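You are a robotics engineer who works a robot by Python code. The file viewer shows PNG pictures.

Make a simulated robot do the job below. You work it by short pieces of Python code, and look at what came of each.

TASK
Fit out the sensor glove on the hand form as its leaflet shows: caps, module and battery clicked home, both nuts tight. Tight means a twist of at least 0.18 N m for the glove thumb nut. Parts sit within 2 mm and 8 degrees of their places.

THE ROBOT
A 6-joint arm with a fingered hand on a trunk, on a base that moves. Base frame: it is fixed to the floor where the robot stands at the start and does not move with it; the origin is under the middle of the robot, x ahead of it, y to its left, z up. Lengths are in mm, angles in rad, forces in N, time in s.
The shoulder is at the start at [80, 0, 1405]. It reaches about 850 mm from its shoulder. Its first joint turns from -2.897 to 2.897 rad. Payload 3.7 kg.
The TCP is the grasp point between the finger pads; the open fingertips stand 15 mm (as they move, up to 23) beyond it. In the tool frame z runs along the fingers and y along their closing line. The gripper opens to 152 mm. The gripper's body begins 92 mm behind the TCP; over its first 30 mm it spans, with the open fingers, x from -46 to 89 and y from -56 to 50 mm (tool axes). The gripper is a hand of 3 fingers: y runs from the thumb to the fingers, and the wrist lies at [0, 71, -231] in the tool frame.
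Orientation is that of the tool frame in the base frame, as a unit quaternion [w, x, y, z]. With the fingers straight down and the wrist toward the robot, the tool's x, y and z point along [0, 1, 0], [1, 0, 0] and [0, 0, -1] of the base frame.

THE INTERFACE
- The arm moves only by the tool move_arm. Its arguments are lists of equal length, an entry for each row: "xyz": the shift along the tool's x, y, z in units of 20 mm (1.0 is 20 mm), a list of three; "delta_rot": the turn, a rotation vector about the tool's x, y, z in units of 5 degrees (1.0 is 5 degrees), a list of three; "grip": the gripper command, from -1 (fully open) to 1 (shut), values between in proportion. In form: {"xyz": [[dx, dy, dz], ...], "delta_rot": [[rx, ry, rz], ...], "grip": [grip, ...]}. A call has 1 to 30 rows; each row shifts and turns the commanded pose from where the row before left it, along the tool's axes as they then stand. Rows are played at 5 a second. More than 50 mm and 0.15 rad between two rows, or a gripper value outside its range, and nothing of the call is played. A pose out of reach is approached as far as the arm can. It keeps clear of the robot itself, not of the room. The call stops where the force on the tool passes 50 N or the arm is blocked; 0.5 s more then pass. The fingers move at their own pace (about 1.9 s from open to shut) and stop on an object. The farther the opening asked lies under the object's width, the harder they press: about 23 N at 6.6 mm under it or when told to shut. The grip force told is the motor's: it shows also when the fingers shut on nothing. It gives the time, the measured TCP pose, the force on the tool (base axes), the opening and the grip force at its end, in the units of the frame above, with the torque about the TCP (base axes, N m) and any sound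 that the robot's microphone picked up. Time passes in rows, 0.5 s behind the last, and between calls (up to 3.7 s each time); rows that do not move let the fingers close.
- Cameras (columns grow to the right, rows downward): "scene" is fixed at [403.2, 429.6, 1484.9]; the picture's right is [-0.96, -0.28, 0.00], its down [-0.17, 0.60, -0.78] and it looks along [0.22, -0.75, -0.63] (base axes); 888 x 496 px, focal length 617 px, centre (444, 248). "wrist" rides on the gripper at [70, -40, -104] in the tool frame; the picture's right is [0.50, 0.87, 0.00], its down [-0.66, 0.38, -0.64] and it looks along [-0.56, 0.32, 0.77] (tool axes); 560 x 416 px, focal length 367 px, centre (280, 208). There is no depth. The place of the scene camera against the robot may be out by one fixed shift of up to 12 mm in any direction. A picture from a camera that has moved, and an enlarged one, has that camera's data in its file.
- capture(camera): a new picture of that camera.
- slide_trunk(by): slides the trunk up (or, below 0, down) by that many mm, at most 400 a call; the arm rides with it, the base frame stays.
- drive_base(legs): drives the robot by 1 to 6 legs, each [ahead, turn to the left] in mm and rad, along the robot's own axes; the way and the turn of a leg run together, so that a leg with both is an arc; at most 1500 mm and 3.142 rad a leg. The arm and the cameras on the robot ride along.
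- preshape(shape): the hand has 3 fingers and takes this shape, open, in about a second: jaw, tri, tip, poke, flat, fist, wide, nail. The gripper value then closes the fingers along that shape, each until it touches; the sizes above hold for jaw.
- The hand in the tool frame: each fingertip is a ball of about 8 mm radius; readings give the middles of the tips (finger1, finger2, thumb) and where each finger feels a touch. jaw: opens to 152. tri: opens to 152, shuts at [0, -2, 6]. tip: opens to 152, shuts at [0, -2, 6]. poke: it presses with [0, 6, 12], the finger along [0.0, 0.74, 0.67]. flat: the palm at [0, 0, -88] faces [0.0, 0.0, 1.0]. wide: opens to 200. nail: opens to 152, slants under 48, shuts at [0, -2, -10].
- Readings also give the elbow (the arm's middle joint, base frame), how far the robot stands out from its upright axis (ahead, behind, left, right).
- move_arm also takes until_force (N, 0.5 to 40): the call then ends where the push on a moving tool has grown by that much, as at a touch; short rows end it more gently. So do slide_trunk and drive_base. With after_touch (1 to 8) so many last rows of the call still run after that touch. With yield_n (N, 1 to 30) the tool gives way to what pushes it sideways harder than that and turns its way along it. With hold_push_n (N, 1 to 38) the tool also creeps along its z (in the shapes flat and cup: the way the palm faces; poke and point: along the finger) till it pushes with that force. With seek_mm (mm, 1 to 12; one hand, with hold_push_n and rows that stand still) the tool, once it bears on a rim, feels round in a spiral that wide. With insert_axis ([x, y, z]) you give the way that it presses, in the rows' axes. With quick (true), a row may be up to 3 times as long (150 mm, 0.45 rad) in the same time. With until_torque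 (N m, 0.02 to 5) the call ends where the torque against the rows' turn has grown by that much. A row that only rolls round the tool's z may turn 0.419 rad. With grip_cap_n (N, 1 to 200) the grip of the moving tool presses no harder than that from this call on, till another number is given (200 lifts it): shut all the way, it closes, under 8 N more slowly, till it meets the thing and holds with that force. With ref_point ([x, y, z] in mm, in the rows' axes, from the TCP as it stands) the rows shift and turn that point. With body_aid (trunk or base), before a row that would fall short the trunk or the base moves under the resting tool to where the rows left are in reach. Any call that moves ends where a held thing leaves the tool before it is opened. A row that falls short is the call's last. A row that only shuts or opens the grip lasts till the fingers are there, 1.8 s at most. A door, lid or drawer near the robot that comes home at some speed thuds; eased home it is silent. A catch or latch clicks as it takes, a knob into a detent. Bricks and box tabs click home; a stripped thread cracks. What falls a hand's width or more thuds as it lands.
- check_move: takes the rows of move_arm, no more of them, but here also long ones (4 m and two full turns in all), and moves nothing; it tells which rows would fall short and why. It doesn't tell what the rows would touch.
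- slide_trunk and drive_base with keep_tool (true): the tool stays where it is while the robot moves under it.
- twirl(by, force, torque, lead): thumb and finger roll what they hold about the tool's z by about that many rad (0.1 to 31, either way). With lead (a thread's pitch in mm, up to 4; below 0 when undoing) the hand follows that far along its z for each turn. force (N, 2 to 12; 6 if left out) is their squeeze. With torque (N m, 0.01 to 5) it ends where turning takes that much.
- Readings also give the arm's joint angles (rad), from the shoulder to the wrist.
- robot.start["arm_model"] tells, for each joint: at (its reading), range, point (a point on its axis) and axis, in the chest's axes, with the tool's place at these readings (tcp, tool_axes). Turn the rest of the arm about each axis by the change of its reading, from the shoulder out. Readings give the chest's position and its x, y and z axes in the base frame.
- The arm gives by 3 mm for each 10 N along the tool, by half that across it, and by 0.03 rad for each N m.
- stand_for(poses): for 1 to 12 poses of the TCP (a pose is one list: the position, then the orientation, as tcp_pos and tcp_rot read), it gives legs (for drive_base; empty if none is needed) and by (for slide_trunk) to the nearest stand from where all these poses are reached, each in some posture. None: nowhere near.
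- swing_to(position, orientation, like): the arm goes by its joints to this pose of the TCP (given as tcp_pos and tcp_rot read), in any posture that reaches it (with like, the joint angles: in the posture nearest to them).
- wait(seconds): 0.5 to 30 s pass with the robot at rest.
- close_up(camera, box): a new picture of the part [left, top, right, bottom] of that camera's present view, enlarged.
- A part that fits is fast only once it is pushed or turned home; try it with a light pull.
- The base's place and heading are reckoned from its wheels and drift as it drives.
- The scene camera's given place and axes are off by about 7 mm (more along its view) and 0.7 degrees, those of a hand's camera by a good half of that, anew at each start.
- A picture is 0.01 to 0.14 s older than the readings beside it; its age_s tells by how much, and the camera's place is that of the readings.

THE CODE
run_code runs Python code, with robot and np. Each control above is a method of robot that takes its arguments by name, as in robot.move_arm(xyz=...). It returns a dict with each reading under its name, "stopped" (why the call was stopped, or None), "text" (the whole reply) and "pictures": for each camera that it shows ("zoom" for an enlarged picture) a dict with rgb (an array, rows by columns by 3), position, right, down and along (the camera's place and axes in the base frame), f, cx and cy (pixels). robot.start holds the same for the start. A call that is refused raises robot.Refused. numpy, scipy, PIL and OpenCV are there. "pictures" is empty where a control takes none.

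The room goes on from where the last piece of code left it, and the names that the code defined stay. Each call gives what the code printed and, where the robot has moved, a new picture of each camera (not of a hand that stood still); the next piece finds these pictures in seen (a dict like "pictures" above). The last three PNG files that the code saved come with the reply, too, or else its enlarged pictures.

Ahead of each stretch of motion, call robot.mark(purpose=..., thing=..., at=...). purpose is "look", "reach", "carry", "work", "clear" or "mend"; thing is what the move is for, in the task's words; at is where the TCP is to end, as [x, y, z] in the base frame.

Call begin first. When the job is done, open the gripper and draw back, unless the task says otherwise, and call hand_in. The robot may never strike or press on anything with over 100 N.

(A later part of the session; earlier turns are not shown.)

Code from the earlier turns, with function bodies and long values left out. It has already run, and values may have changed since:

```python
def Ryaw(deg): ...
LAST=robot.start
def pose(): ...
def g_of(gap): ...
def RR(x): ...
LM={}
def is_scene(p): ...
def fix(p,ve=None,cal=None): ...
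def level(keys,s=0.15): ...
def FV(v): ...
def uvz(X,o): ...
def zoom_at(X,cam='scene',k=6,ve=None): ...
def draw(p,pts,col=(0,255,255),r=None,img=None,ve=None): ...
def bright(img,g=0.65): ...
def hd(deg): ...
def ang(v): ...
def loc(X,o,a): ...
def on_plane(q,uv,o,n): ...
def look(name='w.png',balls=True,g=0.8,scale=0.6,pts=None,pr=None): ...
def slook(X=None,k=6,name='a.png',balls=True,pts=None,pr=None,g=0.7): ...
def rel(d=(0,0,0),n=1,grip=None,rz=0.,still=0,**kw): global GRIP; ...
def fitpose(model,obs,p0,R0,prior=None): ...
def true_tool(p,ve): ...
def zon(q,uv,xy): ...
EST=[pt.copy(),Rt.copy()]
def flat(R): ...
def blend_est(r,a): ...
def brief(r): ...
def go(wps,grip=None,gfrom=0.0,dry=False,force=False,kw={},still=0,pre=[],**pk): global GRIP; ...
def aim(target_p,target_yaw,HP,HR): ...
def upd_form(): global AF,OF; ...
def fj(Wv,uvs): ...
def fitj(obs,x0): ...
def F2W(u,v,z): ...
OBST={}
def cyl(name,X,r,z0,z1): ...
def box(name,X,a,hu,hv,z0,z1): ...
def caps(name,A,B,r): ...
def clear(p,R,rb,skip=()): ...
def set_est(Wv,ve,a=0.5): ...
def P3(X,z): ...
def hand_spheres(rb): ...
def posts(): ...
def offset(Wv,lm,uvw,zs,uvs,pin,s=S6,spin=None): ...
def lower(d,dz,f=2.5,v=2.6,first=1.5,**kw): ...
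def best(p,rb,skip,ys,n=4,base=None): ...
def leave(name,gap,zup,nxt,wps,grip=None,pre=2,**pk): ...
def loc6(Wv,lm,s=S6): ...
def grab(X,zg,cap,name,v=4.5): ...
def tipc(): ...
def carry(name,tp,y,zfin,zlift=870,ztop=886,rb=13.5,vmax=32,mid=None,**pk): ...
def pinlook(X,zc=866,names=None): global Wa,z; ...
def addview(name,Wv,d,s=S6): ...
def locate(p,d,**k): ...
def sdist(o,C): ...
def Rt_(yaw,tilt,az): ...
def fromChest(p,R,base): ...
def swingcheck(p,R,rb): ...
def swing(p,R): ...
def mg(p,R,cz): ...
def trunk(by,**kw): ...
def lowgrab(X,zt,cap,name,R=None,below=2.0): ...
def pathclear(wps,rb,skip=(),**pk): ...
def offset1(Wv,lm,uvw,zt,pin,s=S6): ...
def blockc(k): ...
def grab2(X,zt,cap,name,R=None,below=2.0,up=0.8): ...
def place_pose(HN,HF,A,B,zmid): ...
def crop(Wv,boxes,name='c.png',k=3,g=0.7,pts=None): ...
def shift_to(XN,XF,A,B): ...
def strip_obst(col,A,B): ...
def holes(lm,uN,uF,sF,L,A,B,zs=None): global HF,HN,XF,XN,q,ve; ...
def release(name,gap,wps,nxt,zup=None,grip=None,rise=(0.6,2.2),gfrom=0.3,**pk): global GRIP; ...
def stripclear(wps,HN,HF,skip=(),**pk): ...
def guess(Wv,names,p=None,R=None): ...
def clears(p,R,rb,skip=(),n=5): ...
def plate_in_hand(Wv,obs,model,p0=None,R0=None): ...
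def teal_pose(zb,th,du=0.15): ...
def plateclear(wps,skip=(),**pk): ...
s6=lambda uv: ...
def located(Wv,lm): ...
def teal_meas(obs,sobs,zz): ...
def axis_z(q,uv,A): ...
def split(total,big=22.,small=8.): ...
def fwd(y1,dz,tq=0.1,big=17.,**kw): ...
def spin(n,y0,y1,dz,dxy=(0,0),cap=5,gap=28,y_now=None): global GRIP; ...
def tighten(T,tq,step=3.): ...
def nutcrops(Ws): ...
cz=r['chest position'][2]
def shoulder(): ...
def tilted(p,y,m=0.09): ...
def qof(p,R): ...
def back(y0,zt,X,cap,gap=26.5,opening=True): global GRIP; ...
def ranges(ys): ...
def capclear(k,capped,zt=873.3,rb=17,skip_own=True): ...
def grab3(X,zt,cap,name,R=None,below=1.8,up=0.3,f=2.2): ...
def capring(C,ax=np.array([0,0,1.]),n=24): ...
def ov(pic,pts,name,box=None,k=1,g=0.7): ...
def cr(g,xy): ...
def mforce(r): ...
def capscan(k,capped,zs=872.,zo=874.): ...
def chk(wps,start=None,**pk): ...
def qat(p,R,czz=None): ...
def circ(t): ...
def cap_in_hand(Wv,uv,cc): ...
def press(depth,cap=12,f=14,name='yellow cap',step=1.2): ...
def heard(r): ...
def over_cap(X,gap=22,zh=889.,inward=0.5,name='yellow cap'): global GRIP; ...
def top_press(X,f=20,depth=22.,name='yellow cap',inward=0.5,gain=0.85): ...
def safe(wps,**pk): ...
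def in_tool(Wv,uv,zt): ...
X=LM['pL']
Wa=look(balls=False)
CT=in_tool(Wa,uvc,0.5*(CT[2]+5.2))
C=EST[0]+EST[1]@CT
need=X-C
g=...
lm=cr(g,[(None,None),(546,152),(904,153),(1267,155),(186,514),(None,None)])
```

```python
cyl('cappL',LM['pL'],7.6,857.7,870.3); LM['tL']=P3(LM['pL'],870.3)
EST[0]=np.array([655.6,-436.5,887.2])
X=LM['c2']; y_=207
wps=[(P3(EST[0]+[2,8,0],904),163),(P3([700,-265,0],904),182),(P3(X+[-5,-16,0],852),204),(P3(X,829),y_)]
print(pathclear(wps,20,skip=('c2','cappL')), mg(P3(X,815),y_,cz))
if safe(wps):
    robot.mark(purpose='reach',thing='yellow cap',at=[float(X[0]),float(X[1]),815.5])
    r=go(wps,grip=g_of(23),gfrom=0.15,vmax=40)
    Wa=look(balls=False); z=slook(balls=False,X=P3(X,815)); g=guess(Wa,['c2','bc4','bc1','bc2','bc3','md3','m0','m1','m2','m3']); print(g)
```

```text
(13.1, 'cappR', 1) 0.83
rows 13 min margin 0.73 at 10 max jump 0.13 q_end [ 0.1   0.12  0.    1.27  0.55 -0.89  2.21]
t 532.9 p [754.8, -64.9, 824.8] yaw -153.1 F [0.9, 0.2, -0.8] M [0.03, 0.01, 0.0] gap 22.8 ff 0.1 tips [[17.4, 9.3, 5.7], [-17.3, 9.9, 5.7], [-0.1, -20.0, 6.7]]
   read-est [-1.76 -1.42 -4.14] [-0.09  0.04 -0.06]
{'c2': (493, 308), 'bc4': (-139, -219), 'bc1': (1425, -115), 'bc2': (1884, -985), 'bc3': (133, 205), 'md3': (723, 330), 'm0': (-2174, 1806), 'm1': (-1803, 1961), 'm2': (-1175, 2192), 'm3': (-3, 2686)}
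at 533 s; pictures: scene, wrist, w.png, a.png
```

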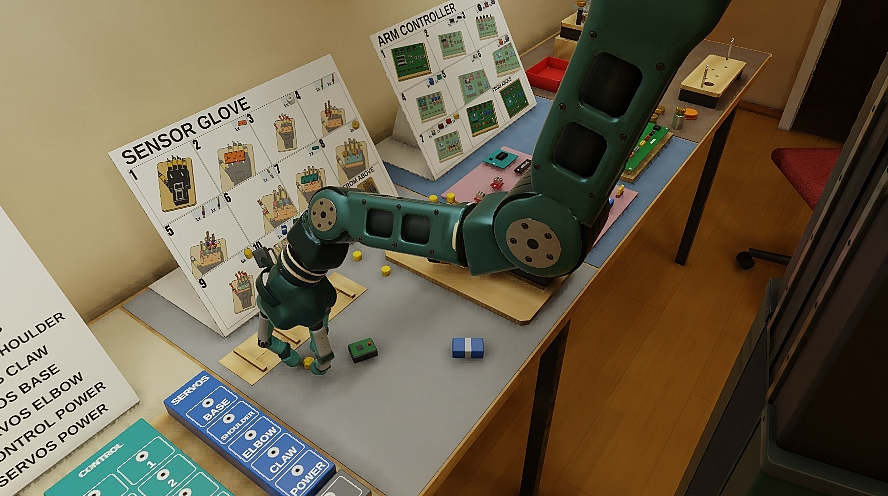

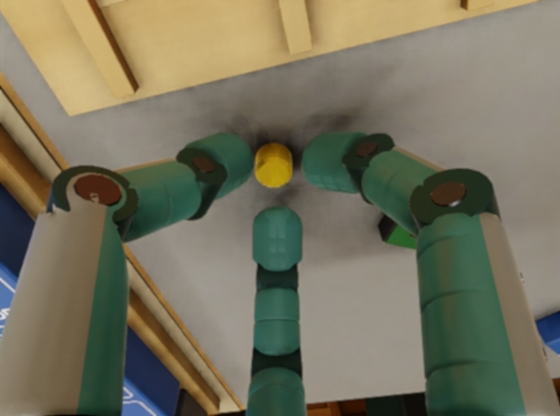

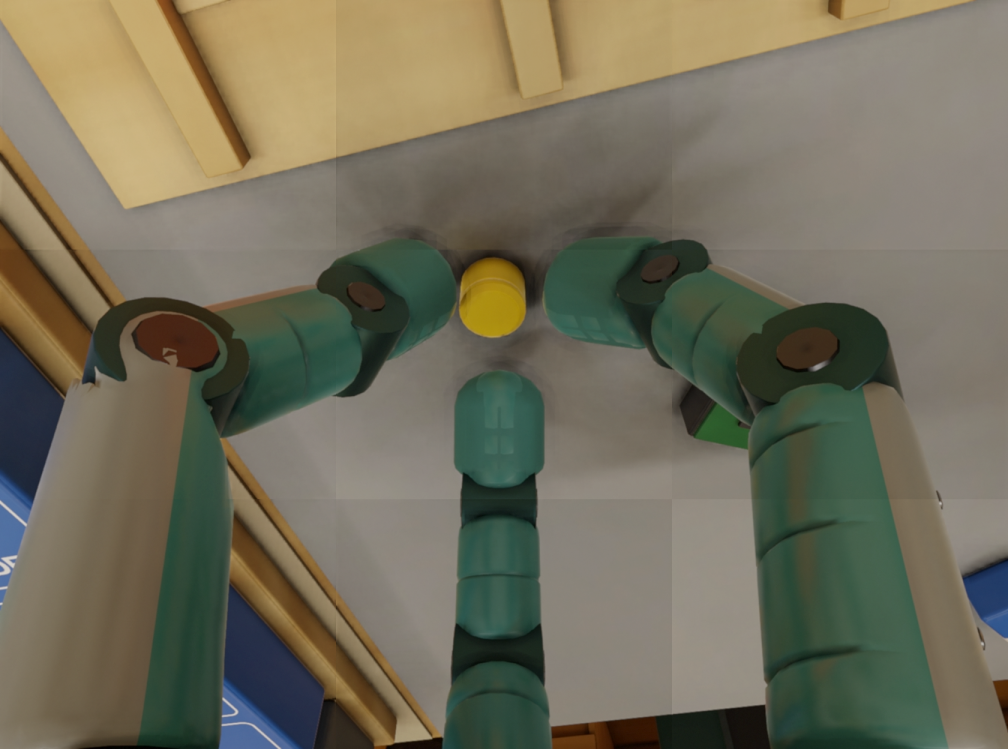

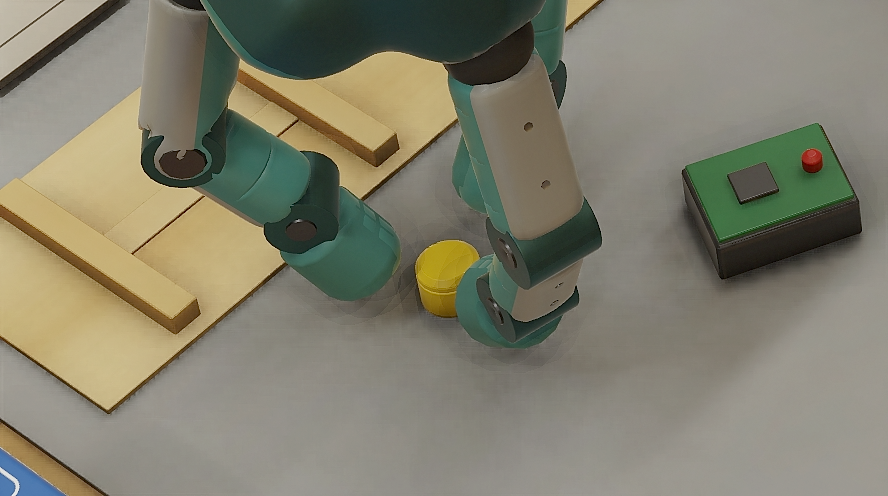

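```python
g={'c2':(493,312),'bc3':(126,208)}; crop(Wa,list(g.values()))
print(pose()[0]); 
for zt in (13.2,14.2,15.2): print(in_tool(Wa,(492.6,313),zt))
```

```text
[755.73 -65.24 824.91]
[ 0.64 -1.47 13.2 ]
[ 0.04 -1.14 14.2 ]
[-0.56 -0.81 15.2 ]
at 533 s; pictures: c.png
```

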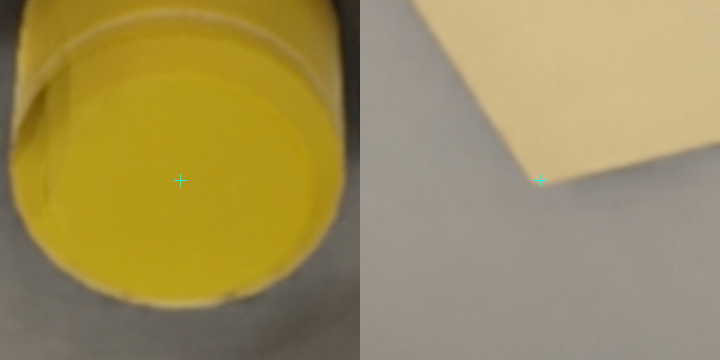

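```python
EST[1]=Ryaw(y_); EST[0]=LM['c2']-EST[1]@in_tool(Wa,(492.7,313.8),14.1)
Xg=LM['c2']-EST[1]@[0.1,0.3,0]
ok=grab3(Xg,815.2,6,'yellow cap',R=Ryaw(y_),below=2.2); print(ok)
Wa=look(balls=False); crop(Wa,[(500,343)])
def nt(r): return r['text'].split('touch:')[1].split('\n')[0].count('[')-1 if 'touch:' in r['text'] else 0
print(nt(LAST))
```

```text
t 535.1 p [758.3, -65.5, 817.1] yaw -153.1 F [-0.5, -0.2, -0.5] M [-0.02, -0.01, -0.01] gap 23.1 ff 0.0 tips [[17.4, 9.3, 5.7], [-17.3, 9.9, 5.7], [-0.1, -20.0, 6.7]]
   > a touch in row 6; it went on from row 7
z 816.7208566348068 None
t 536.3 p [758.3, -65.4, 817.0] yaw -153.1 F [0.7, 0.4, 0.9] M [-0.02, 0.0, -0.02] gap 11.1 ff 6.2 tips [[11.7, 6.9, 5.7], [-12.5, 6.4, 6.0], [0.3, -11.9, 5.2]]
   > mean force: [-0.17, 0.08, 0.24]
   > touch: [[5.8, 4.7, 6.0], [-7.5, 4.6, 5.4], [0.4, -6.6, 5.4]]
True
3
at 536 s; pictures: scene, wrist, w.png, c.png
```

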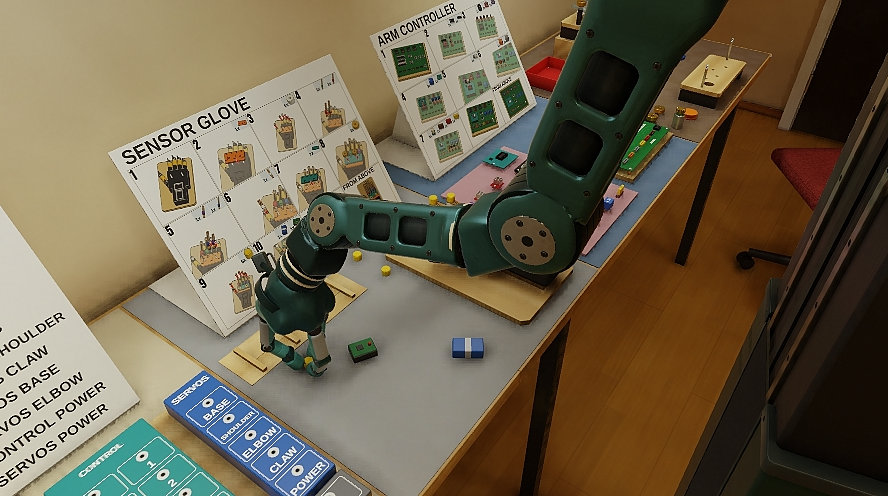

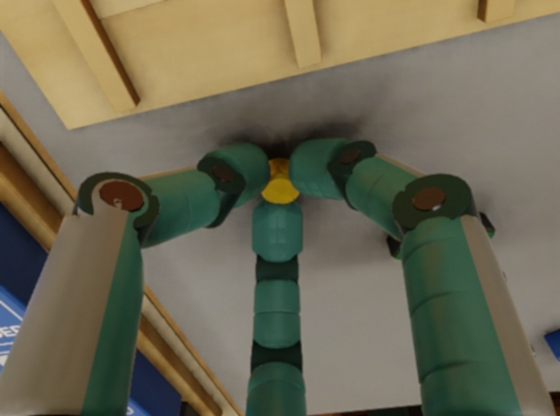

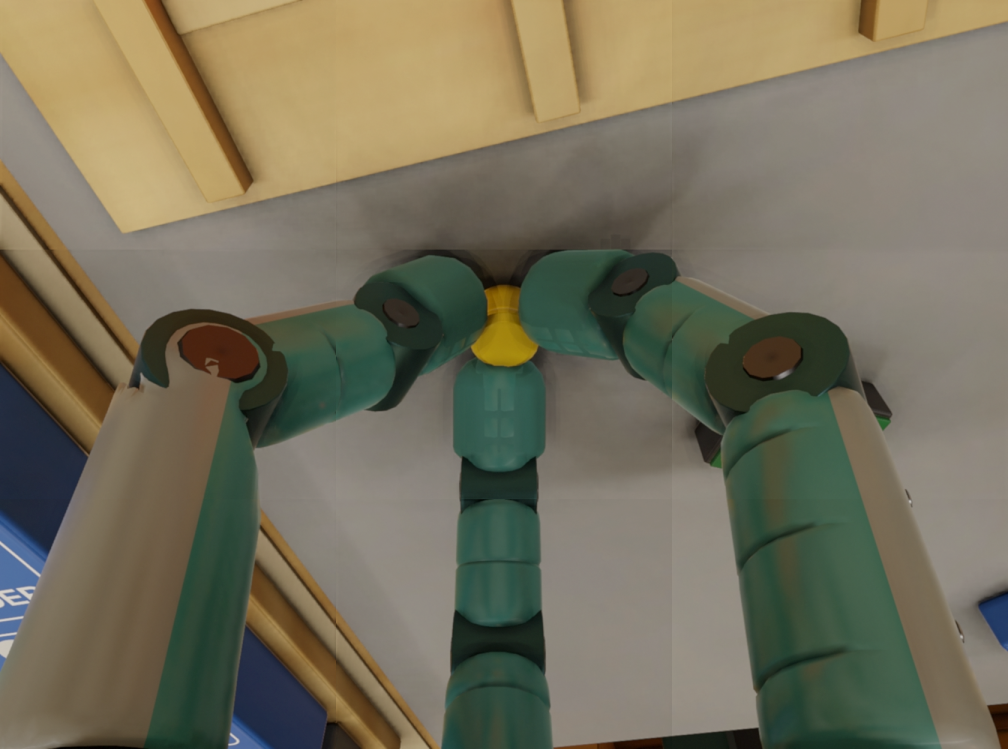

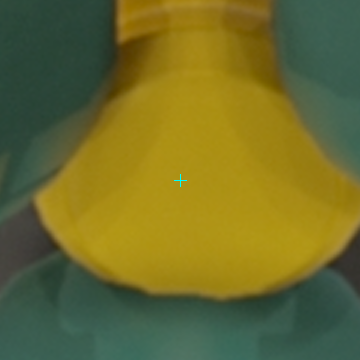

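```python
OBST.pop('c2',None); X=LM['pI']; uvc=(504,343.4)
CT=cap_in_hand(Wa,uvc,circ(LAST['fingertips'])+[0.4,0.8]); print(CT); CT=in_tool(Wa,uvc,0.5*(CT[2]+5.4)); print(CT)
gap0=LAST['finger_gap']
robot.mark(purpose='carry',thing='yellow cap',at=[float(X[0]),float(X[1]),876.])
p=EST[0].copy()
r=go([(p+[0,0,6],EST[1]),(p+[-2,-6,26],EST[1])],vmax=10)
y_=172; Rr=Ryaw(y_); H=P3(X,0)-P3(Rr@CT,0)
wps=[(P3([725,-210,0],899),192),(P3(H,902),y_),(P3(H,887),y_)]
print(pathclear(wps,15,skip=('pI','postpI')),LAST['finger_gap']-gap0,nt(LAST))
if nt(LAST)==3 and abs(LAST['finger_gap']-gap0)<1.2 and safe(wps):
    r=go(wps,vmax=34)
    pinlook(X,868); g=guess(Wa,['pM','tR','tL','q1','q2','q3','q4','sA','sB','tT','pB','c5','c6','bc1']); print(g)
```

```text
[-0.04  1.86  5.05]
[-0.15  1.92  5.22]
rows 5 min margin 0.77 at 4 max jump 0.04 q_end [ 0.12  0.1   0.    1.35  0.54 -0.95  2.23]
t 537.8 p [756.2, -69.6, 842.5] yaw -153.1 F [-0.5, -0.1, -0.1] M [-0.02, -0.02, -0.03] gap 11.2 ff 6.0 tips [[11.7, 6.9, 5.7], [-12.5, 6.4, 6.0], [0.3, -11.9, 5.2]]
   > touch: [[6.2, 5.2, 5.6], [-7.6, 4.0, 5.7], [-0.1, -5.7, 5.3]]
   read-est [2.11 0.31 0.49] [-0.1  -0.09 -0.08]
(13.3, 'pM', 83) 0.09999999999999964 3
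rows 12 min margin 0.77 at 0 max jump 0.09 q_end [ 0.82  0.38  0.    1.12  0.56 -1.04  2.17]
t 540.5 p [693.6, -370.5, 887.5] yaw 172.3 F [-0.1, 0.4, 0.1] M [0.01, 0.0, 0.03] gap 11.2 ff 6.2 tips [[11.7, 6.9, 5.7], [-12.5, 6.4, 6.0], [0.3, -11.9, 5.2]]
   > touch: [[5.6, 4.1, 6.7], [-7.6, 3.7, 6.4], [0.1, -6.1, 5.5]]
   read-est [-0.11  1.12  0.86] [-0.34 -0.35  0.25]
{'pM': (532, 189), 'tR': (645, 133), 'tL': (820, 111), 'q1': (717, 461), 'q2': (788, 415), 'q3': (869, 362), 'q4': (963, 302), 'sA': (799, 498), 'sB': (990, 392), 'tT': (556, 530), 'pB': (730, 551), 'c5': (166, 282), 'c6': (333, 383), 'bc1': (277, 434)}
at 541 s; pictures: scene, wrist, w.png, a.png
```

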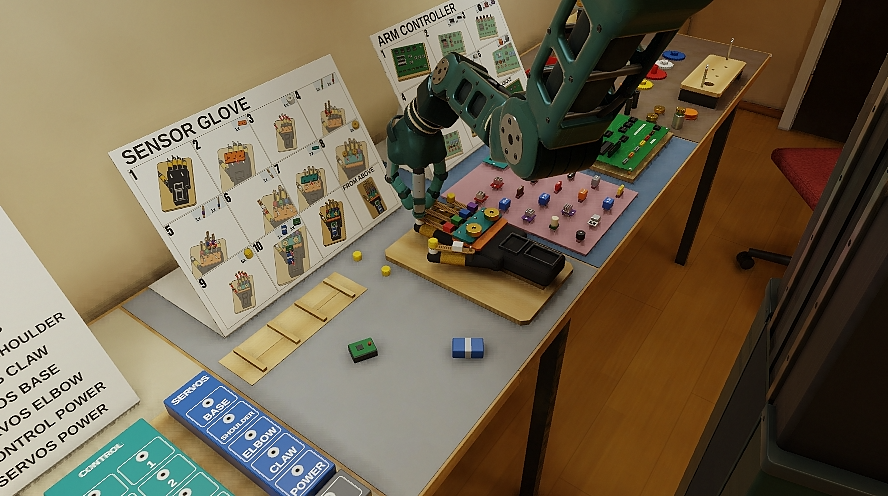

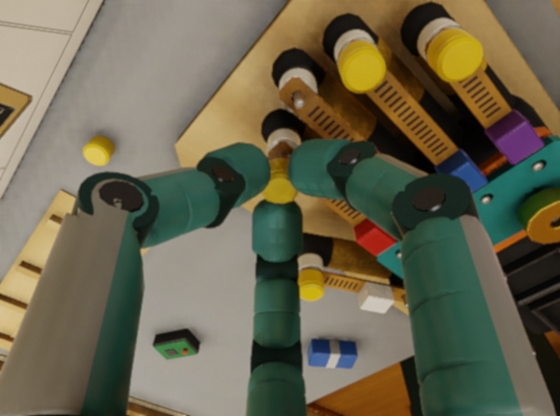

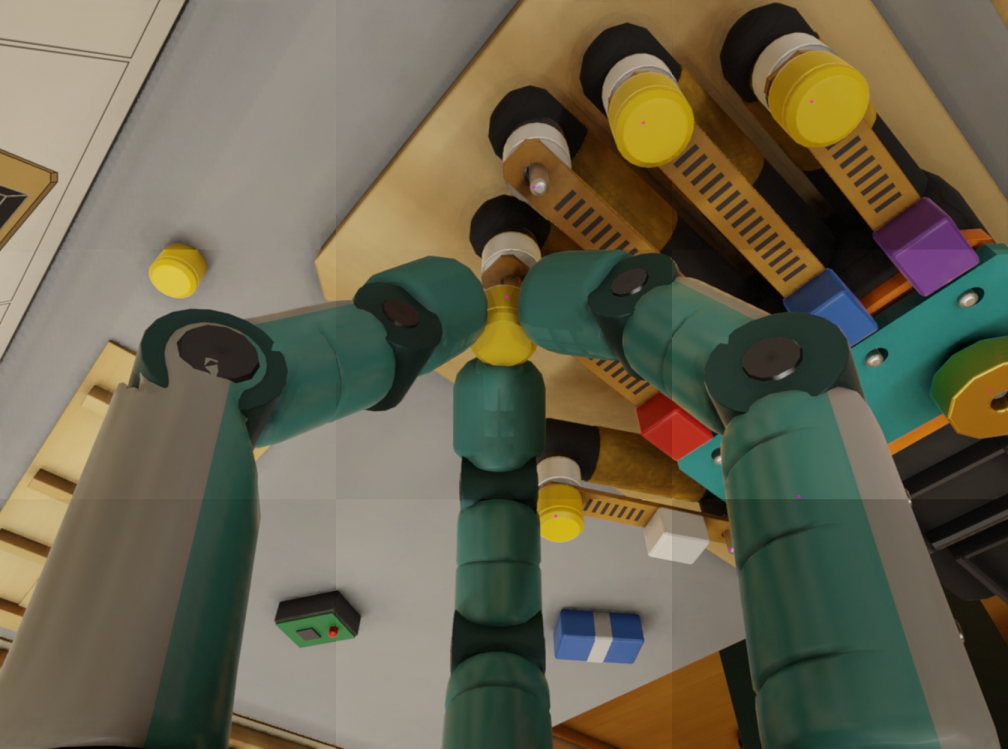

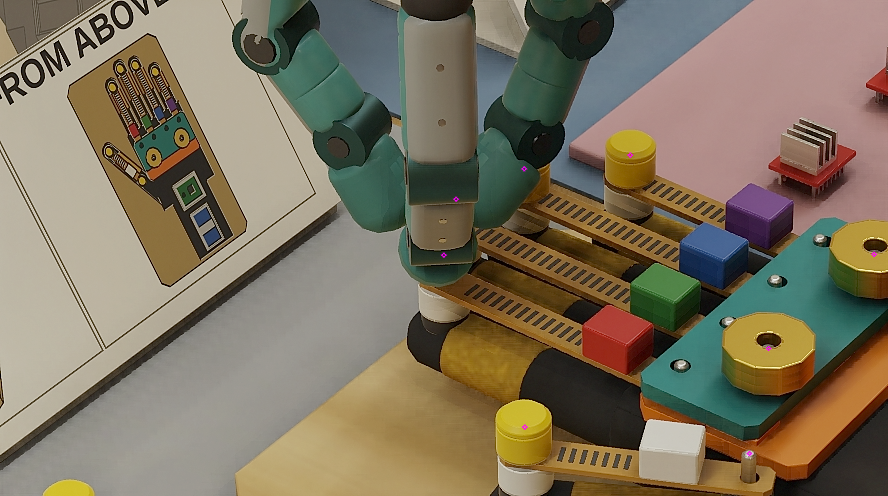

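```python
g={'pM':(538,186),'q3':(875,360),'q4':(968,300),'c5':(173,278),'tR':(651,130),'tL':(826,108)}; crop(Wa,list(g.values())+[uvc,(504,285)])
```

```text
at 541 s; pictures: c.png
```

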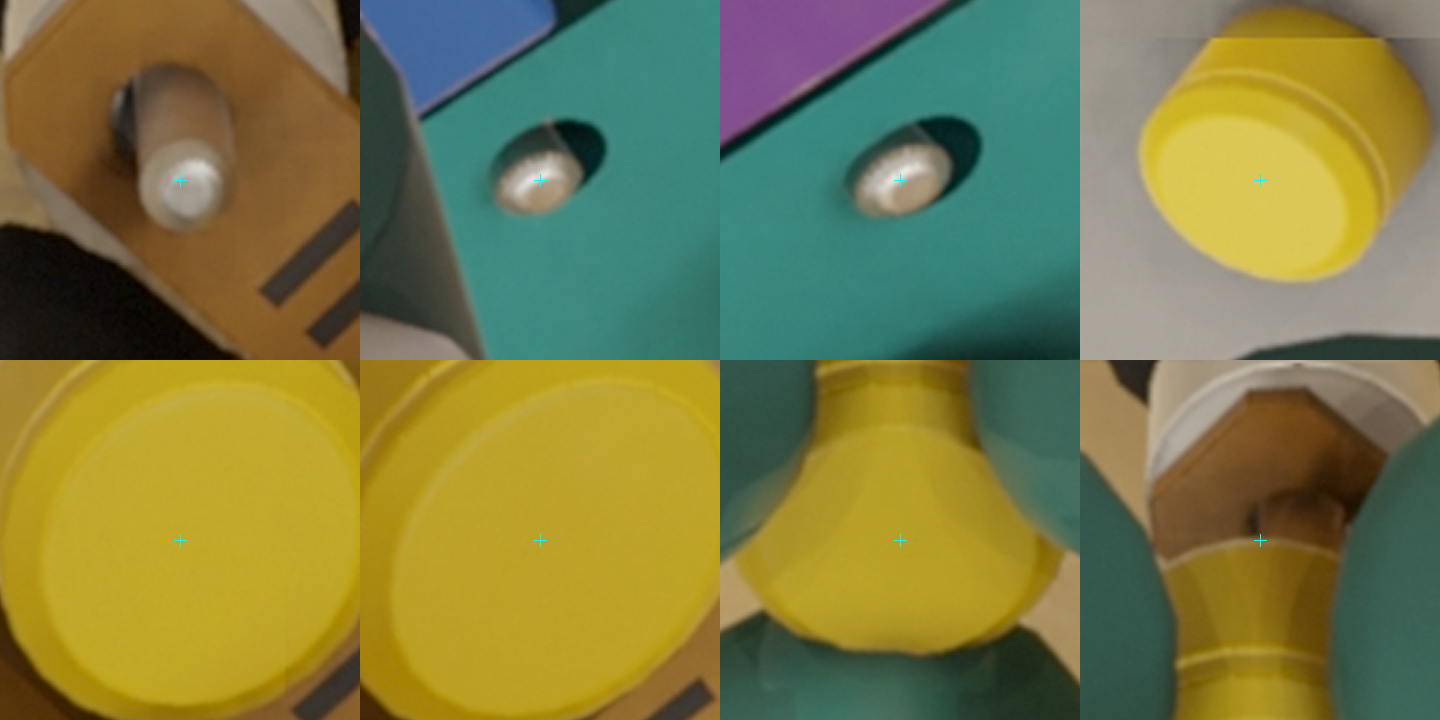

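```python
lm=cr(g,[(187,190),(539,187),(902,186),(1252,193),(None,None),(None,None)]); ve=loc6(Wa,lm); q=fix(Wa,ve)
print('tR',axis_z(q,s6((651+(207-180)/5,130+(546-540)/5)),LM['pR']),'tL',axis_z(q,s6((826+(562-540)/5,108+(548-540)/5)),LM['pL']))
C=EST[0]+EST[1]@CT; print('cap top',C,'need',X-C)
ov(q,list(capring(C))+[X,P3(X,858)],'c.png',box=(730,400,930,640),k=4)
```

```text
locate worst px 0.8
tool [ 695.48 -370.88  887.86] yaw 172.17 [ 0.2  -0.22] | est was [-1.41 -0.72 -0.52] 172.10 [ 0.14 -0.13]
tR (np.float64(870.8613775692293), np.float64(0.4646164402499182)) tL (np.float64(871.0399835484209), np.float64(0.30632597484356244))
cap top [ 693.61 -370.48  882.63] need [ -1.38  -1.14 -17.13]
at 541 s; pictures: c.png
```

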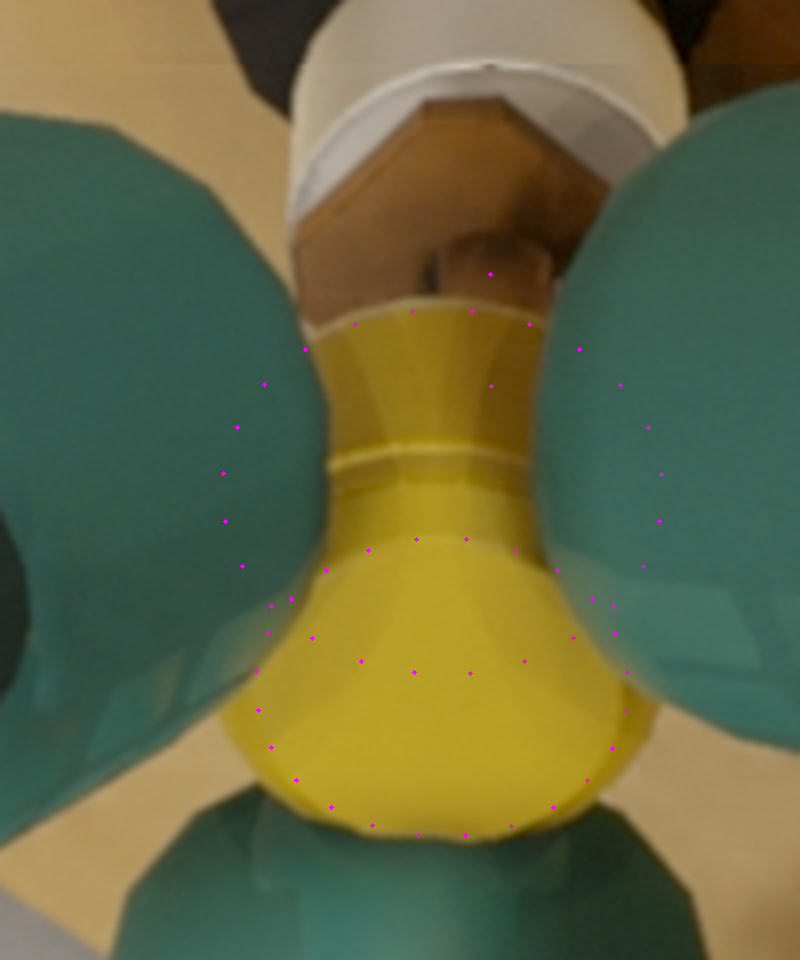

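```python
LM['tR'][2]=870.8; LM['tL'][2]=870.8; LM['tT'][2]=870.6
need=X-C; z0=EST[0][2]; dz=C[2]-870.8
r=lower(P3(need,0)*0.85,dz,f=2.5,v=2.8,first=2.0); print('down',z0-EST[0][2],'of',dz,r['stopped'])
if z0-EST[0][2]>dz-2.5:
    r=over_cap(X,gap=21.5,inward=0.0)
pinlook(X,868); g=guess(Wa,['pM','q3','q4','c5','tR','tL','tT']); crop(Wa,list(g.values())+[(497.4,280)])
```

```text
rows 5 min margin 0.84 at 0 max jump 0.01 q_end [ 0.82  0.38  0.    1.07  0.58 -1.    2.13]
t 542.0 p [692.1, -372.8, 876.7] yaw 172.3 F [0.1, -0.1, -0.3] M [-0.01, 0.03, -0.02] gap 11.2 ff 5.6 tips [[11.7, 6.9, 5.7], [-12.5, 6.4, 6.0], [0.3, -11.9, 5.2]]
   > touch: [[6.0, 5.2, 6.8], [-7.3, 4.2, 5.1], [-0.7, -6.4, 6.6]]
   read-est [-1.65 -0.51  0.75] [-0.18 -0.18  0.11]
down 11.757082391891231 of 11.831901051681257 None
t 545.3 p [690.8, -373.0, 890.7] yaw 172.0 F [-0.4, 0.3, -0.7] M [-0.02, 0.01, 0.02] gap 0.2 ff 20.0 tips [[6.5, 3.2, 7.6], [-5.9, 2.8, 6.5], [0.1, -7.1, 6.1]]
at 545 s; pictures: scene, wrist, w.png, a.png, c.png
```

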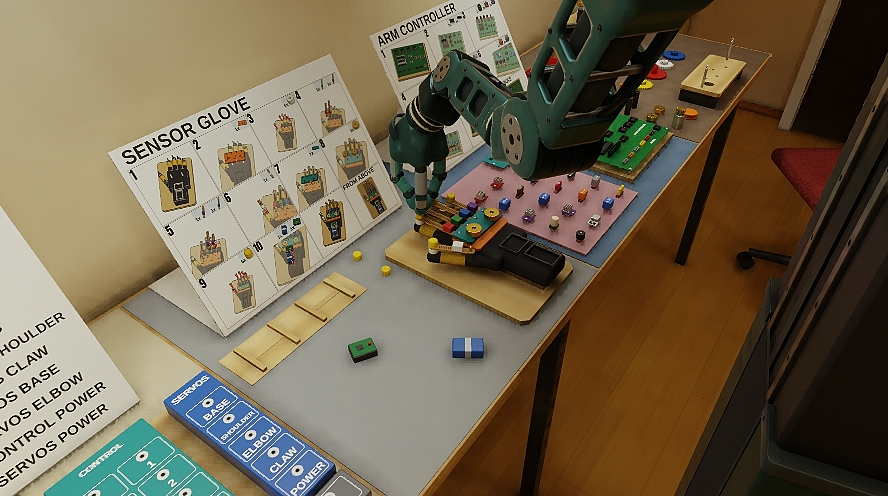

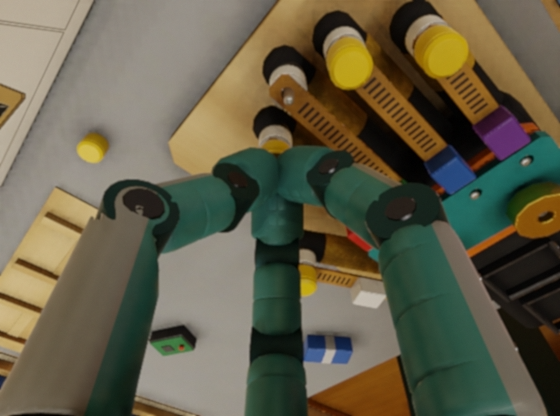

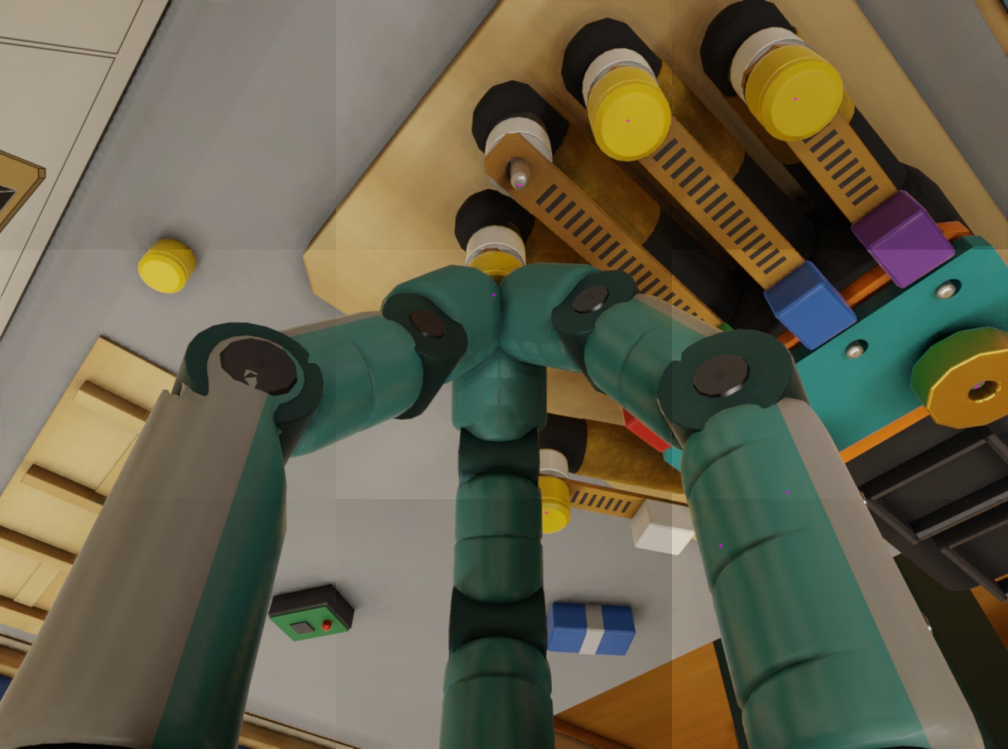

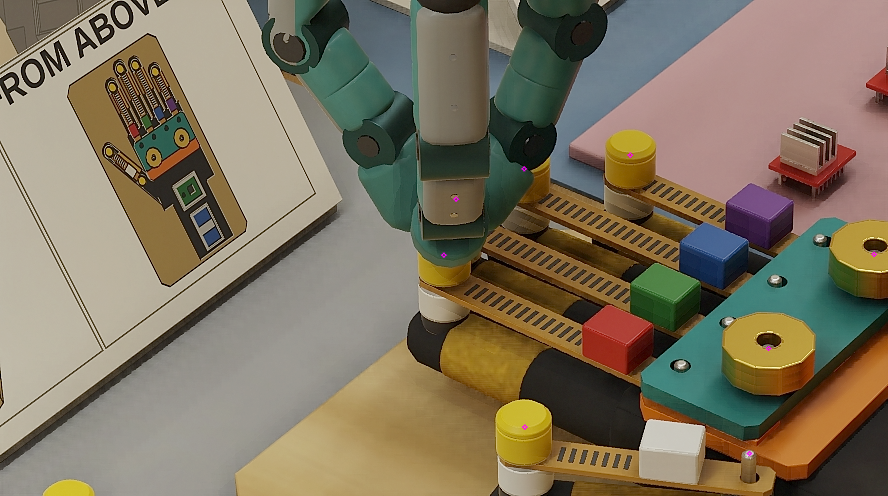

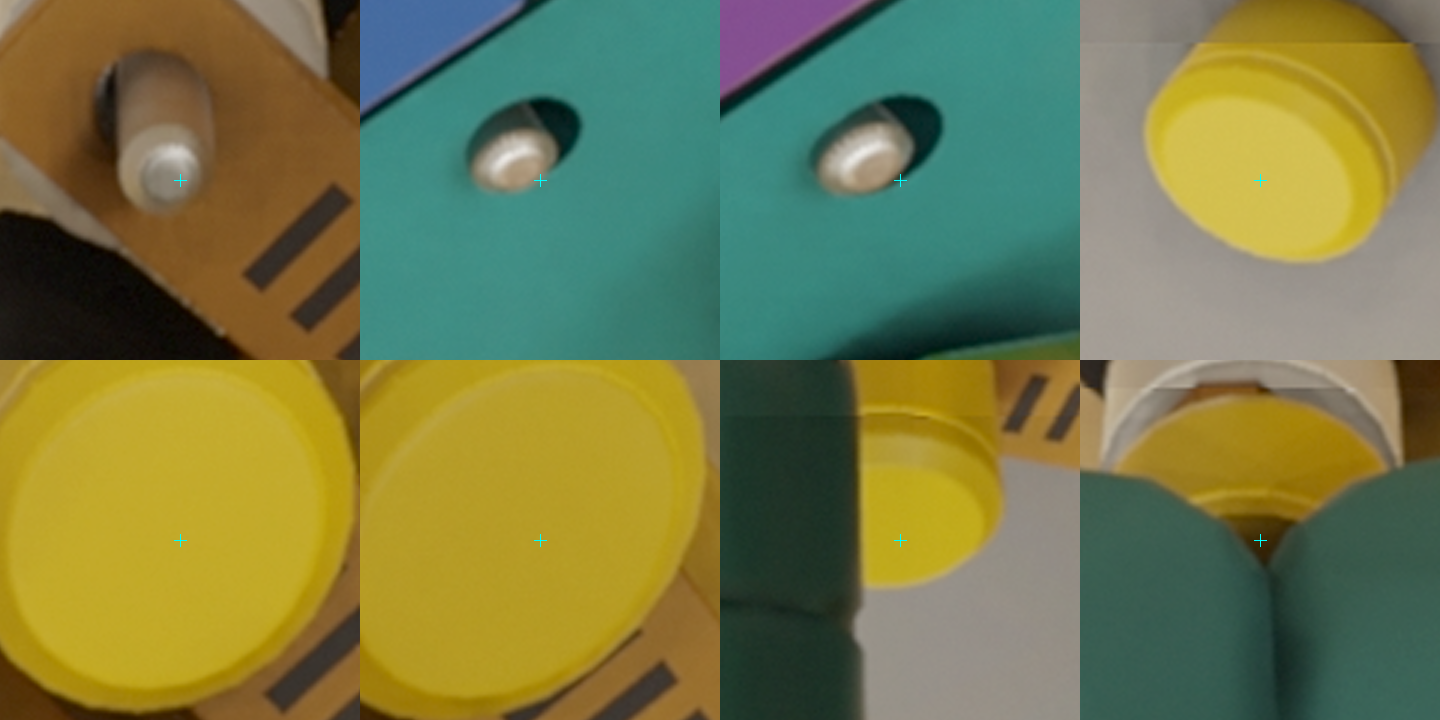

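```python
lm=cr(g,[(167,175),(515,166),(866,166),(1256,174),(166,531),(None,None),(None,None)]); ve=loc6(Wa,lm)
r=top_press(X)
pinlook(X,866)
```

```text
locate worst px 1.4
tool [ 691.92 -371.94  890.17] yaw 172.23 [-0.19 -0.16] | est was [ 0.31  0.32 -1.17] 172.15 [0. 0.]
shift [-0.03  0.59  0.  ]
t 547.5 p [690.3, -375.0, 887.3] yaw 172.1 F [0.8, -0.2, 3.1] M [0.0, -0.03, 0.01] gap 0.2 ff 20.3 tips [[6.6, 2.4, 6.0], [-5.6, 3.5, 7.5], [0.1, -6.5, 5.7]]
   > heard: snap
   > stopped in row 8: the force on the tool changed by as much as was asked; the commanded pose now lies on the row's line, as far along as the tool got
['heard: snap']
at 547 s; pictures: scene, wrist, w.png, a.png
```

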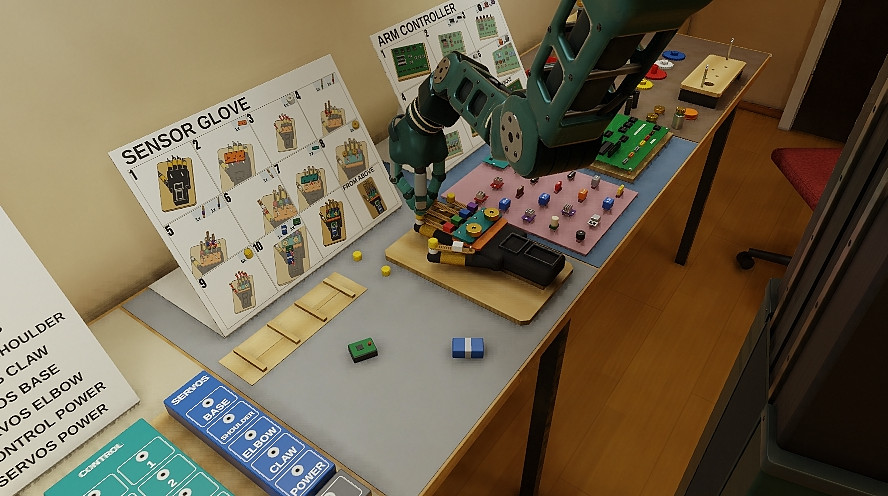

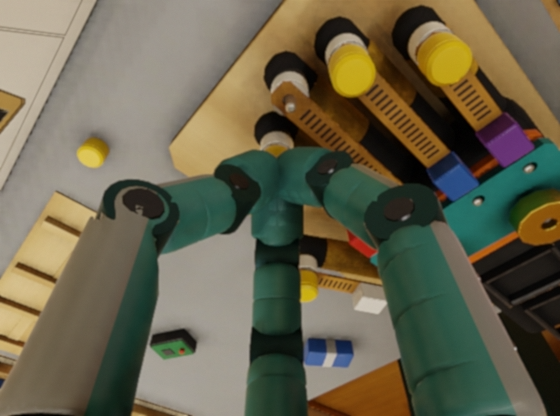

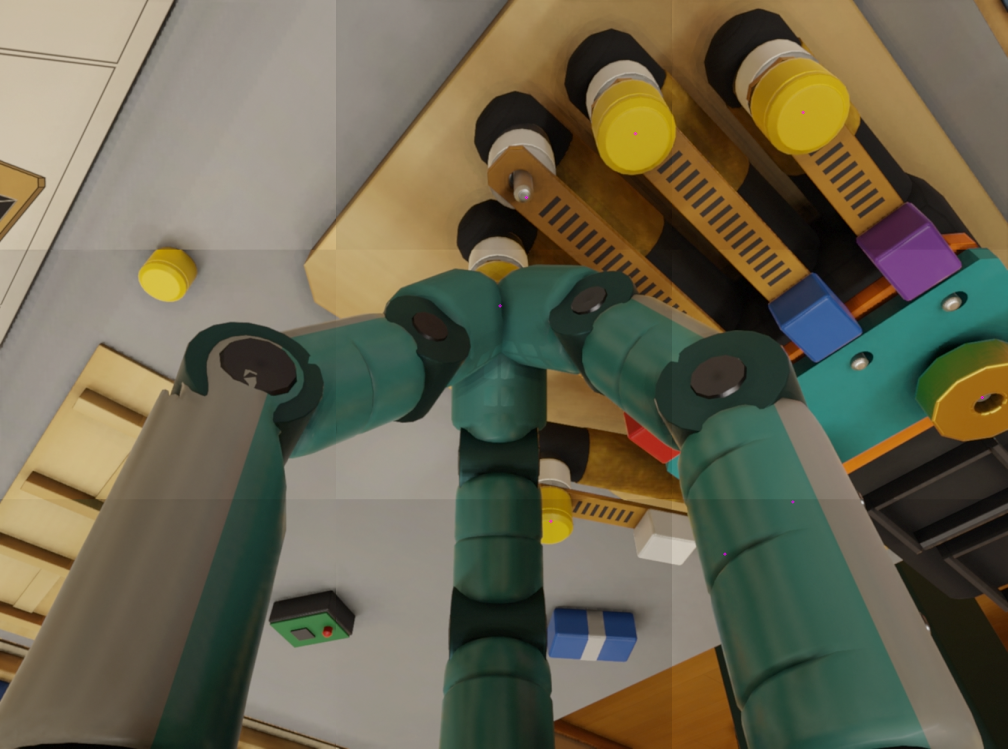

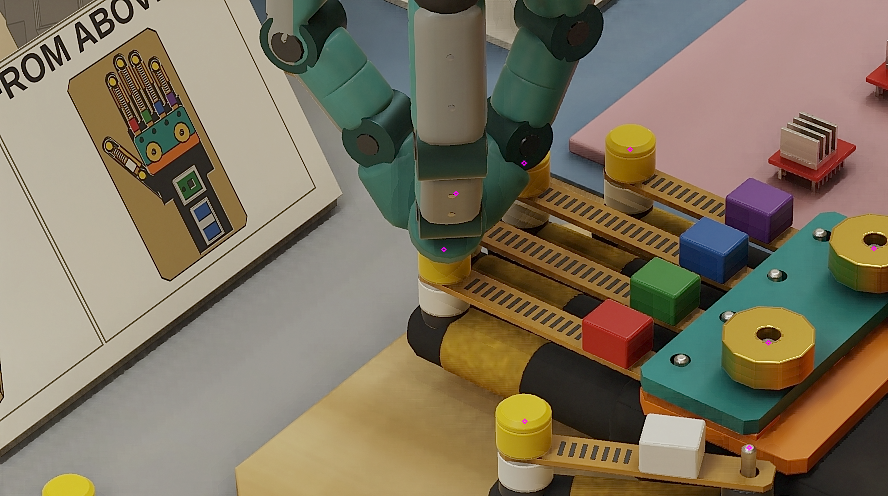

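```python
cyl('cappI',LM['pI'],7.6,857.7,870.8); LM['tI']=P3(LM['pI'],870.8)
for k in ('pT','pR','pL'): cyl('cap'+k,LM[k],7.6,857.7,870.8)
EST[0]=np.array([691.9,-373.0,887.0])
czs=(1475.7,1450,1425,1400,1375)
for k in ('c6','c5'):
    print(k)
    for yy in range(140,300,10): print(yy,clear(P3(LM[k],815.5),Ryaw(yy),20,(k,)),[mg(P3(LM[k],815),yy,c_) for c_ in czs])
print('pM')
for yy in range(215,250,5): print(yy,clear(P3(LM['pM'],876),Ryaw(yy),18.5,('pM','postpM','spM','strip_green')),[mg(P3(LM['pM'],900),yy,c_) for c_ in czs],[mg(P3(LM['pM'],874),yy,c_) for c_ in czs])
print('pB')
for yy in range(100,280,5): print(yy,[clear(P3(LM['pB'],zz),Ryaw(yy),rb,('pB','postpB','strip_white')) for zz,rb in ((876,14),(878,14),(878,18),(880,18))],[mg(P3(LM['pB'],880),yy,c_) for c_ in czs])
```

```text
c6
140 (-1.3, 'board') [-0.01, -0.02, -0.03, -0.04, -0.05]
150 (-4.5, 'board') [0.09, 0.06, 0.04, 0.03, 0.02]
160 (-6.9, 'board') [0.42, 0.36, 0.32, 0.28, 0.25]
170 (-8.5, 'board') [0.71, 0.63, 0.57, 0.52, 0.47]
180 (-9.0, 'board') [0.91, 0.86, 0.79, 0.73, 0.68]
190 (-9.4, 'board') [0.85, 0.99, 0.9, 0.82, 0.74]
200 (-9.1, 'board') [0.77, 0.89, 0.8, 0.72, 0.64]
210 (-8.6, 'board') [0.66, 0.8, 0.71, 0.62, 0.54]
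220 (-7.2, 'board') [0.52, 0.71, 0.61, 0.53, 0.45]
230 (-4.9, 'board') [-1.0, 0.64, 0.53, 0.44, 0.36]
240 (-1.9, 'board') [-1.0, 0.52, 0.46, 0.36, 0.27]
250 (2.0, 'board') [-1.0, -1.0, 0.41, 0.29, 0.2]
260 (-1.3, 'board') [-1.0, -1.0, 0.38, 0.24, 0.13]
270 (-4.5, 'board') [-1.0, -1.0, -1.0, 0.2, 0.08]
280 (-6.9, 'board') [-1.0, -1.0, -1.0, 0.18, 0.04]
290 (-8.5, 'board') [-1.0, -1.0, -1.0, 0.2, 0.01]
c5
140 (-2.4, 'leaflet') [0.14, 0.07, 0.04, 0.02, 0.01]
150 (-3.9, 'leaflet') [0.07, 0.01, -0.01, -0.02, -0.03]
160 (-4.4, 'leaflet') [0.44, 0.36, 0.3, 0.25, 0.22]
170 (-4.1, 'leaflet') [0.31, 0.67, 0.57, 0.51, 0.46]
180 (-2.7, 'leaflet') [-1.0, 0.63, 0.82, 0.74, 0.68]
190 (-0.5, 'leaflet') [-1.0, 0.52, 0.77, 0.94, 0.87]
200 (-2.7, 'leaflet') [-1.0, -1.0, 0.67, 0.86, 0.78]
210 (-6.1, 'leaflet') [-1.0, -1.0, 0.52, 0.76, 0.7]
220 (-7.3, 'leaflet') [-1.0, -1.0, -1.0, 0.62, 0.62]
230 (-6.3, 'leaflet') [-1.0, -1.0, -1.0, 0.41, 0.55]
240 (-3.2, 'leaflet') [-1.0, -1.0, -1.0, -1.0, 0.51]
250 (-0.1, 'leaflet') [-1.0, -1.0, -1.0, -1.0, -1.0]
260 (-2.4, 'leaflet') [-1.0, -1.0, -1.0, -1.0, -1.0]
270 (-3.9, 'leaflet') [-1.0, -1.0, -1.0, -1.0, -1.0]
280 (-4.4, 'leaflet') [-1.0, -1.0, -1.0, -1.0, -1.0]
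290 (-4.1, 'leaflet') [-1.0, -1.0, -1.0, -1.0, -1.0]
pM
215 (-1.4, 'cappR') [0.54, 0.51, 0.42, 0.34, 0.26] [-1.0, 0.54, 0.51, 0.42, 0.34]
220 (0.4, 'cappR') [0.42, 0.48, 0.38, 0.3, 0.22] [-1.0, 0.41, 0.48, 0.38, 0.3]
225 (2.2, 'cappR') [-1.0, 0.45, 0.35, 0.26, 0.19] [-1.0, -1.0, 0.46, 0.35, 0.26]
230 (3.9, 'cappR') [-1.0, 0.44, 0.32, 0.23, 0.15] [-1.0, -1.0, 0.45, 0.32, 0.23]
235 (2.3, 'cappI') [-1.0, 0.39, 0.3, 0.2, 0.11] [-1.0, -1.0, 0.37, 0.3, 0.2]
240 (0.5, 'cappI') [-1.0, -1.0, 0.28, 0.17, 0.08] [-1.0, -1.0, -1.0, 0.28, 0.17]
245 (-1.4, 'cappI') [-1.0, -1.0, 0.27, 0.15, 0.05] [-1.0, -1.0, -1.0, 0.28, 0.15]
pB
100 [(-9.4, 'nutA'), (-9.0, 'nutA'), (-11.3, 'nutA'), (-10.0, 'nutA')] [0.54, 0.49, 0.45, 0.42, 0.38]
105 [(-9.3, 'nutA'), (-8.6, 'nutA'), (-10.9, 'nutA'), (-9.4, 'nutA')] [0.42, 0.38, 0.35, 0.32, 0.29]
110 [(-8.9, 'nutA'), (-7.8, 'nutA'), (-9.7, 'nutA'), (-9.2, 'nutA')] [0.3, 0.27, 0.24, 0.22, 0.19]
115 [(-7.7, 'nutA'), (-6.5, 'nutA'), (-8.9, 'nutA'), (-8.0, 'nutA')] [0.17, 0.15, 0.13, 0.11, 0.09]
120 [(-6.0, 'nutA'), (-5.2, 'nutA'), (-7.0, 'nutA'), (-6.2, 'nutA')] [0.04, 0.02, 0.01, 0.0, -0.01]
125 [(-4.1, 'nutA'), (-3.5, 'nutA'), (-4.8, 'nutA'), (-4.2, 'nutA')] [-0.1, -0.1, -0.1, -0.11, -0.11]
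130 [(-2.1, 'nutA'), (-1.6, 'nutA'), (-2.6, 'nutA'), (-2.1, 'nutA')] [-0.04, -0.05, -0.06, -0.06, -0.07]
135 [(-2.4, 'block_white'), (-1.6, 'block_white'), (-0.2, 'nutA'), (0.0, 'nutA')] [0.09, 0.08, 0.06, 0.05, 0.03]
140 [(-3.6, 'block_white'), (-2.7, 'block_white'), (-0.4, 'block_white'), (0.6, 'block_white')] [0.22, 0.2, 0.18, 0.15, 0.14]
145 [(-4.8, 'block_white'), (-3.6, 'block_white'), (-1.6, 'block_white'), (-0.4, 'block_white')] [0.35, 0.32, 0.29, 0.26, 0.23]
150 [(-5.8, 'block_white'), (-4.5, 'block_white'), (-2.8, 'block_white'), (-1.4, 'block_white')] [0.47, 0.43, 0.39, 0.36, 0.33]
155 [(-6.8, 'block_white'), (-5.1, 'block_white'), (-3.9, 'block_white'), (-2.4, 'block_white')] [0.58, 0.54, 0.5, 0.46, 0.42]
160 [(-7.5, 'block_white'), (-5.6, 'block_white'), (-4.9, 'block_white'), (-3.1, 'block_white')] [0.69, 0.64, 0.59, 0.55, 0.51]
165 [(-7.7, 'block_white'), (-5.7, 'block_white'), (-5.6, 'block_white'), (-3.6, 'block_white')] [0.79, 0.73, 0.68, 0.61, 0.52]
170 [(-7.7, 'block_white'), (-5.7, 'block_white'), (-5.7, 'block_white'), (-3.7, 'block_white')] [0.8, 0.72, 0.64, 0.56, 0.48]
175 [(-7.7, 'block_white'), (-5.7, 'block_white'), (-5.7, 'block_white'), (-3.7, 'block_white')] [0.75, 0.67, 0.59, 0.51, 0.43]
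180 [(-7.7, 'block_white'), (-5.7, 'block_white'), (-5.7, 'block_white'), (-3.7, 'block_white')] [0.7, 0.62, 0.54, 0.46, 0.39]
185 [(-7.7, 'block_white'), (-5.7, 'block_white'), (-5.7, 'block_white'), (-3.7, 'block_white')] [0.64, 0.56, 0.49, 0.41, 0.34]
190 [(-7.7, 'block_white'), (-5.7, 'block_white'), (-5.7, 'block_white'), (-4.8, 'nutA')] [0.59, 0.51, 0.44, 0.36, 0.29]
195 [(-7.7, 'block_white'), (-5.7, 'block_white'), (-7.6, 'nutA'), (-6.8, 'nutA')] [0.53, 0.46, 0.38, 0.31, 0.24]
200 [(-8.1, 'nutA'), (-6.9, 'nutA'), (-9.2, 'nutA'), (-8.4, 'nutA')] [0.48, 0.4, 0.33, 0.26, 0.19]
205 [(-9.1, 'nutA'), (-8.0, 'nutA'), (-10.1, 'nutA'), (-9.3, 'nutA')] [0.43, 0.35, 0.28, 0.21, 0.14]
210 [(-9.3, 'nutA'), (-8.8, 'nutA'), (-11.2, 'nutA'), (-9.6, 'nutA')] [0.38, 0.3, 0.23, 0.16, 0.09]
215 [(-9.5, 'nutA'), (-9.1, 'nutA'), (-11.3, 'nutA'), (-10.0, 'nutA')] [0.33, 0.25, 0.18, 0.11, 0.04]
220 [(-9.4, 'nutA'), (-9.0, 'nutA'), (-11.3, 'nutA'), (-10.0, 'nutA')] [0.28, 0.2, 0.13, 0.06, -0.01]
225 [(-9.3, 'nutA'), (-8.6, 'nutA'), (-10.9, 'nutA'), (-9.4, 'nutA')] [0.23, 0.16, 0.08, 0.01, -0.05]
230 [(-8.9, 'nutA'), (-7.8, 'nutA'), (-9.7, 'nutA'), (-9.2, 'nutA')] [0.19, 0.11, 0.04, -0.03, -0.1]
235 [(-7.7, 'nutA'), (-6.5, 'nutA'), (-8.9, 'nutA'), (-8.0, 'nutA')] [0.15, 0.07, -0.01, -0.08, -0.15]
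240 [(-6.0, 'nutA'), (-5.2, 'nutA'), (-7.0, 'nutA'), (-6.2, 'nutA')] [0.11, 0.03, -0.05, -0.12, -0.19]
245 [(-4.1, 'nutA'), (-3.5, 'nutA'), (-4.8, 'nutA'), (-4.2, 'nutA')] [0.07, -0.01, -0.09, -0.16, -0.23]
250 [(-2.1, 'nutA'), (-1.6, 'nutA'), (-2.6, 'nutA'), (-2.1, 'nutA')] [0.04, -0.05, -0.13, -0.2, -0.28]
255 [(-2.4, 'block_white'), (-1.6, 'block_white'), (-0.2, 'nutA'), (0.0, 'nutA')] [0.01, -0.08, -0.16, -0.24, -0.31]
260 [(-3.6, 'block_white'), (-2.7, 'block_white'), (-0.4, 'block_white'), (0.6, 'block_white')] [-0.02, -0.11, -0.2, -0.28, -0.35]
265 [(-4.8, 'block_white'), (-3.6, 'block_white'), (-1.6, 'block_white'), (-0.4, 'block_white')] [-0.04, -0.14, -0.23, -0.31, -0.39]
270 [(-5.8, 'block_white'), (-4.5, 'block_white'), (-2.8, 'block_white'), (-1.4, 'block_white')] [-0.07, -0.17, -0.26, -0.34, -0.42]
275 [(-6.8, 'block_white'), (-5.1, 'block_white'), (-3.9, 'block_white'), (-2.4, 'block_white')] [-0.09, -0.19, -0.28, -0.37, -0.45]
at 547 s; pictures: none, as the robot has not moved
```

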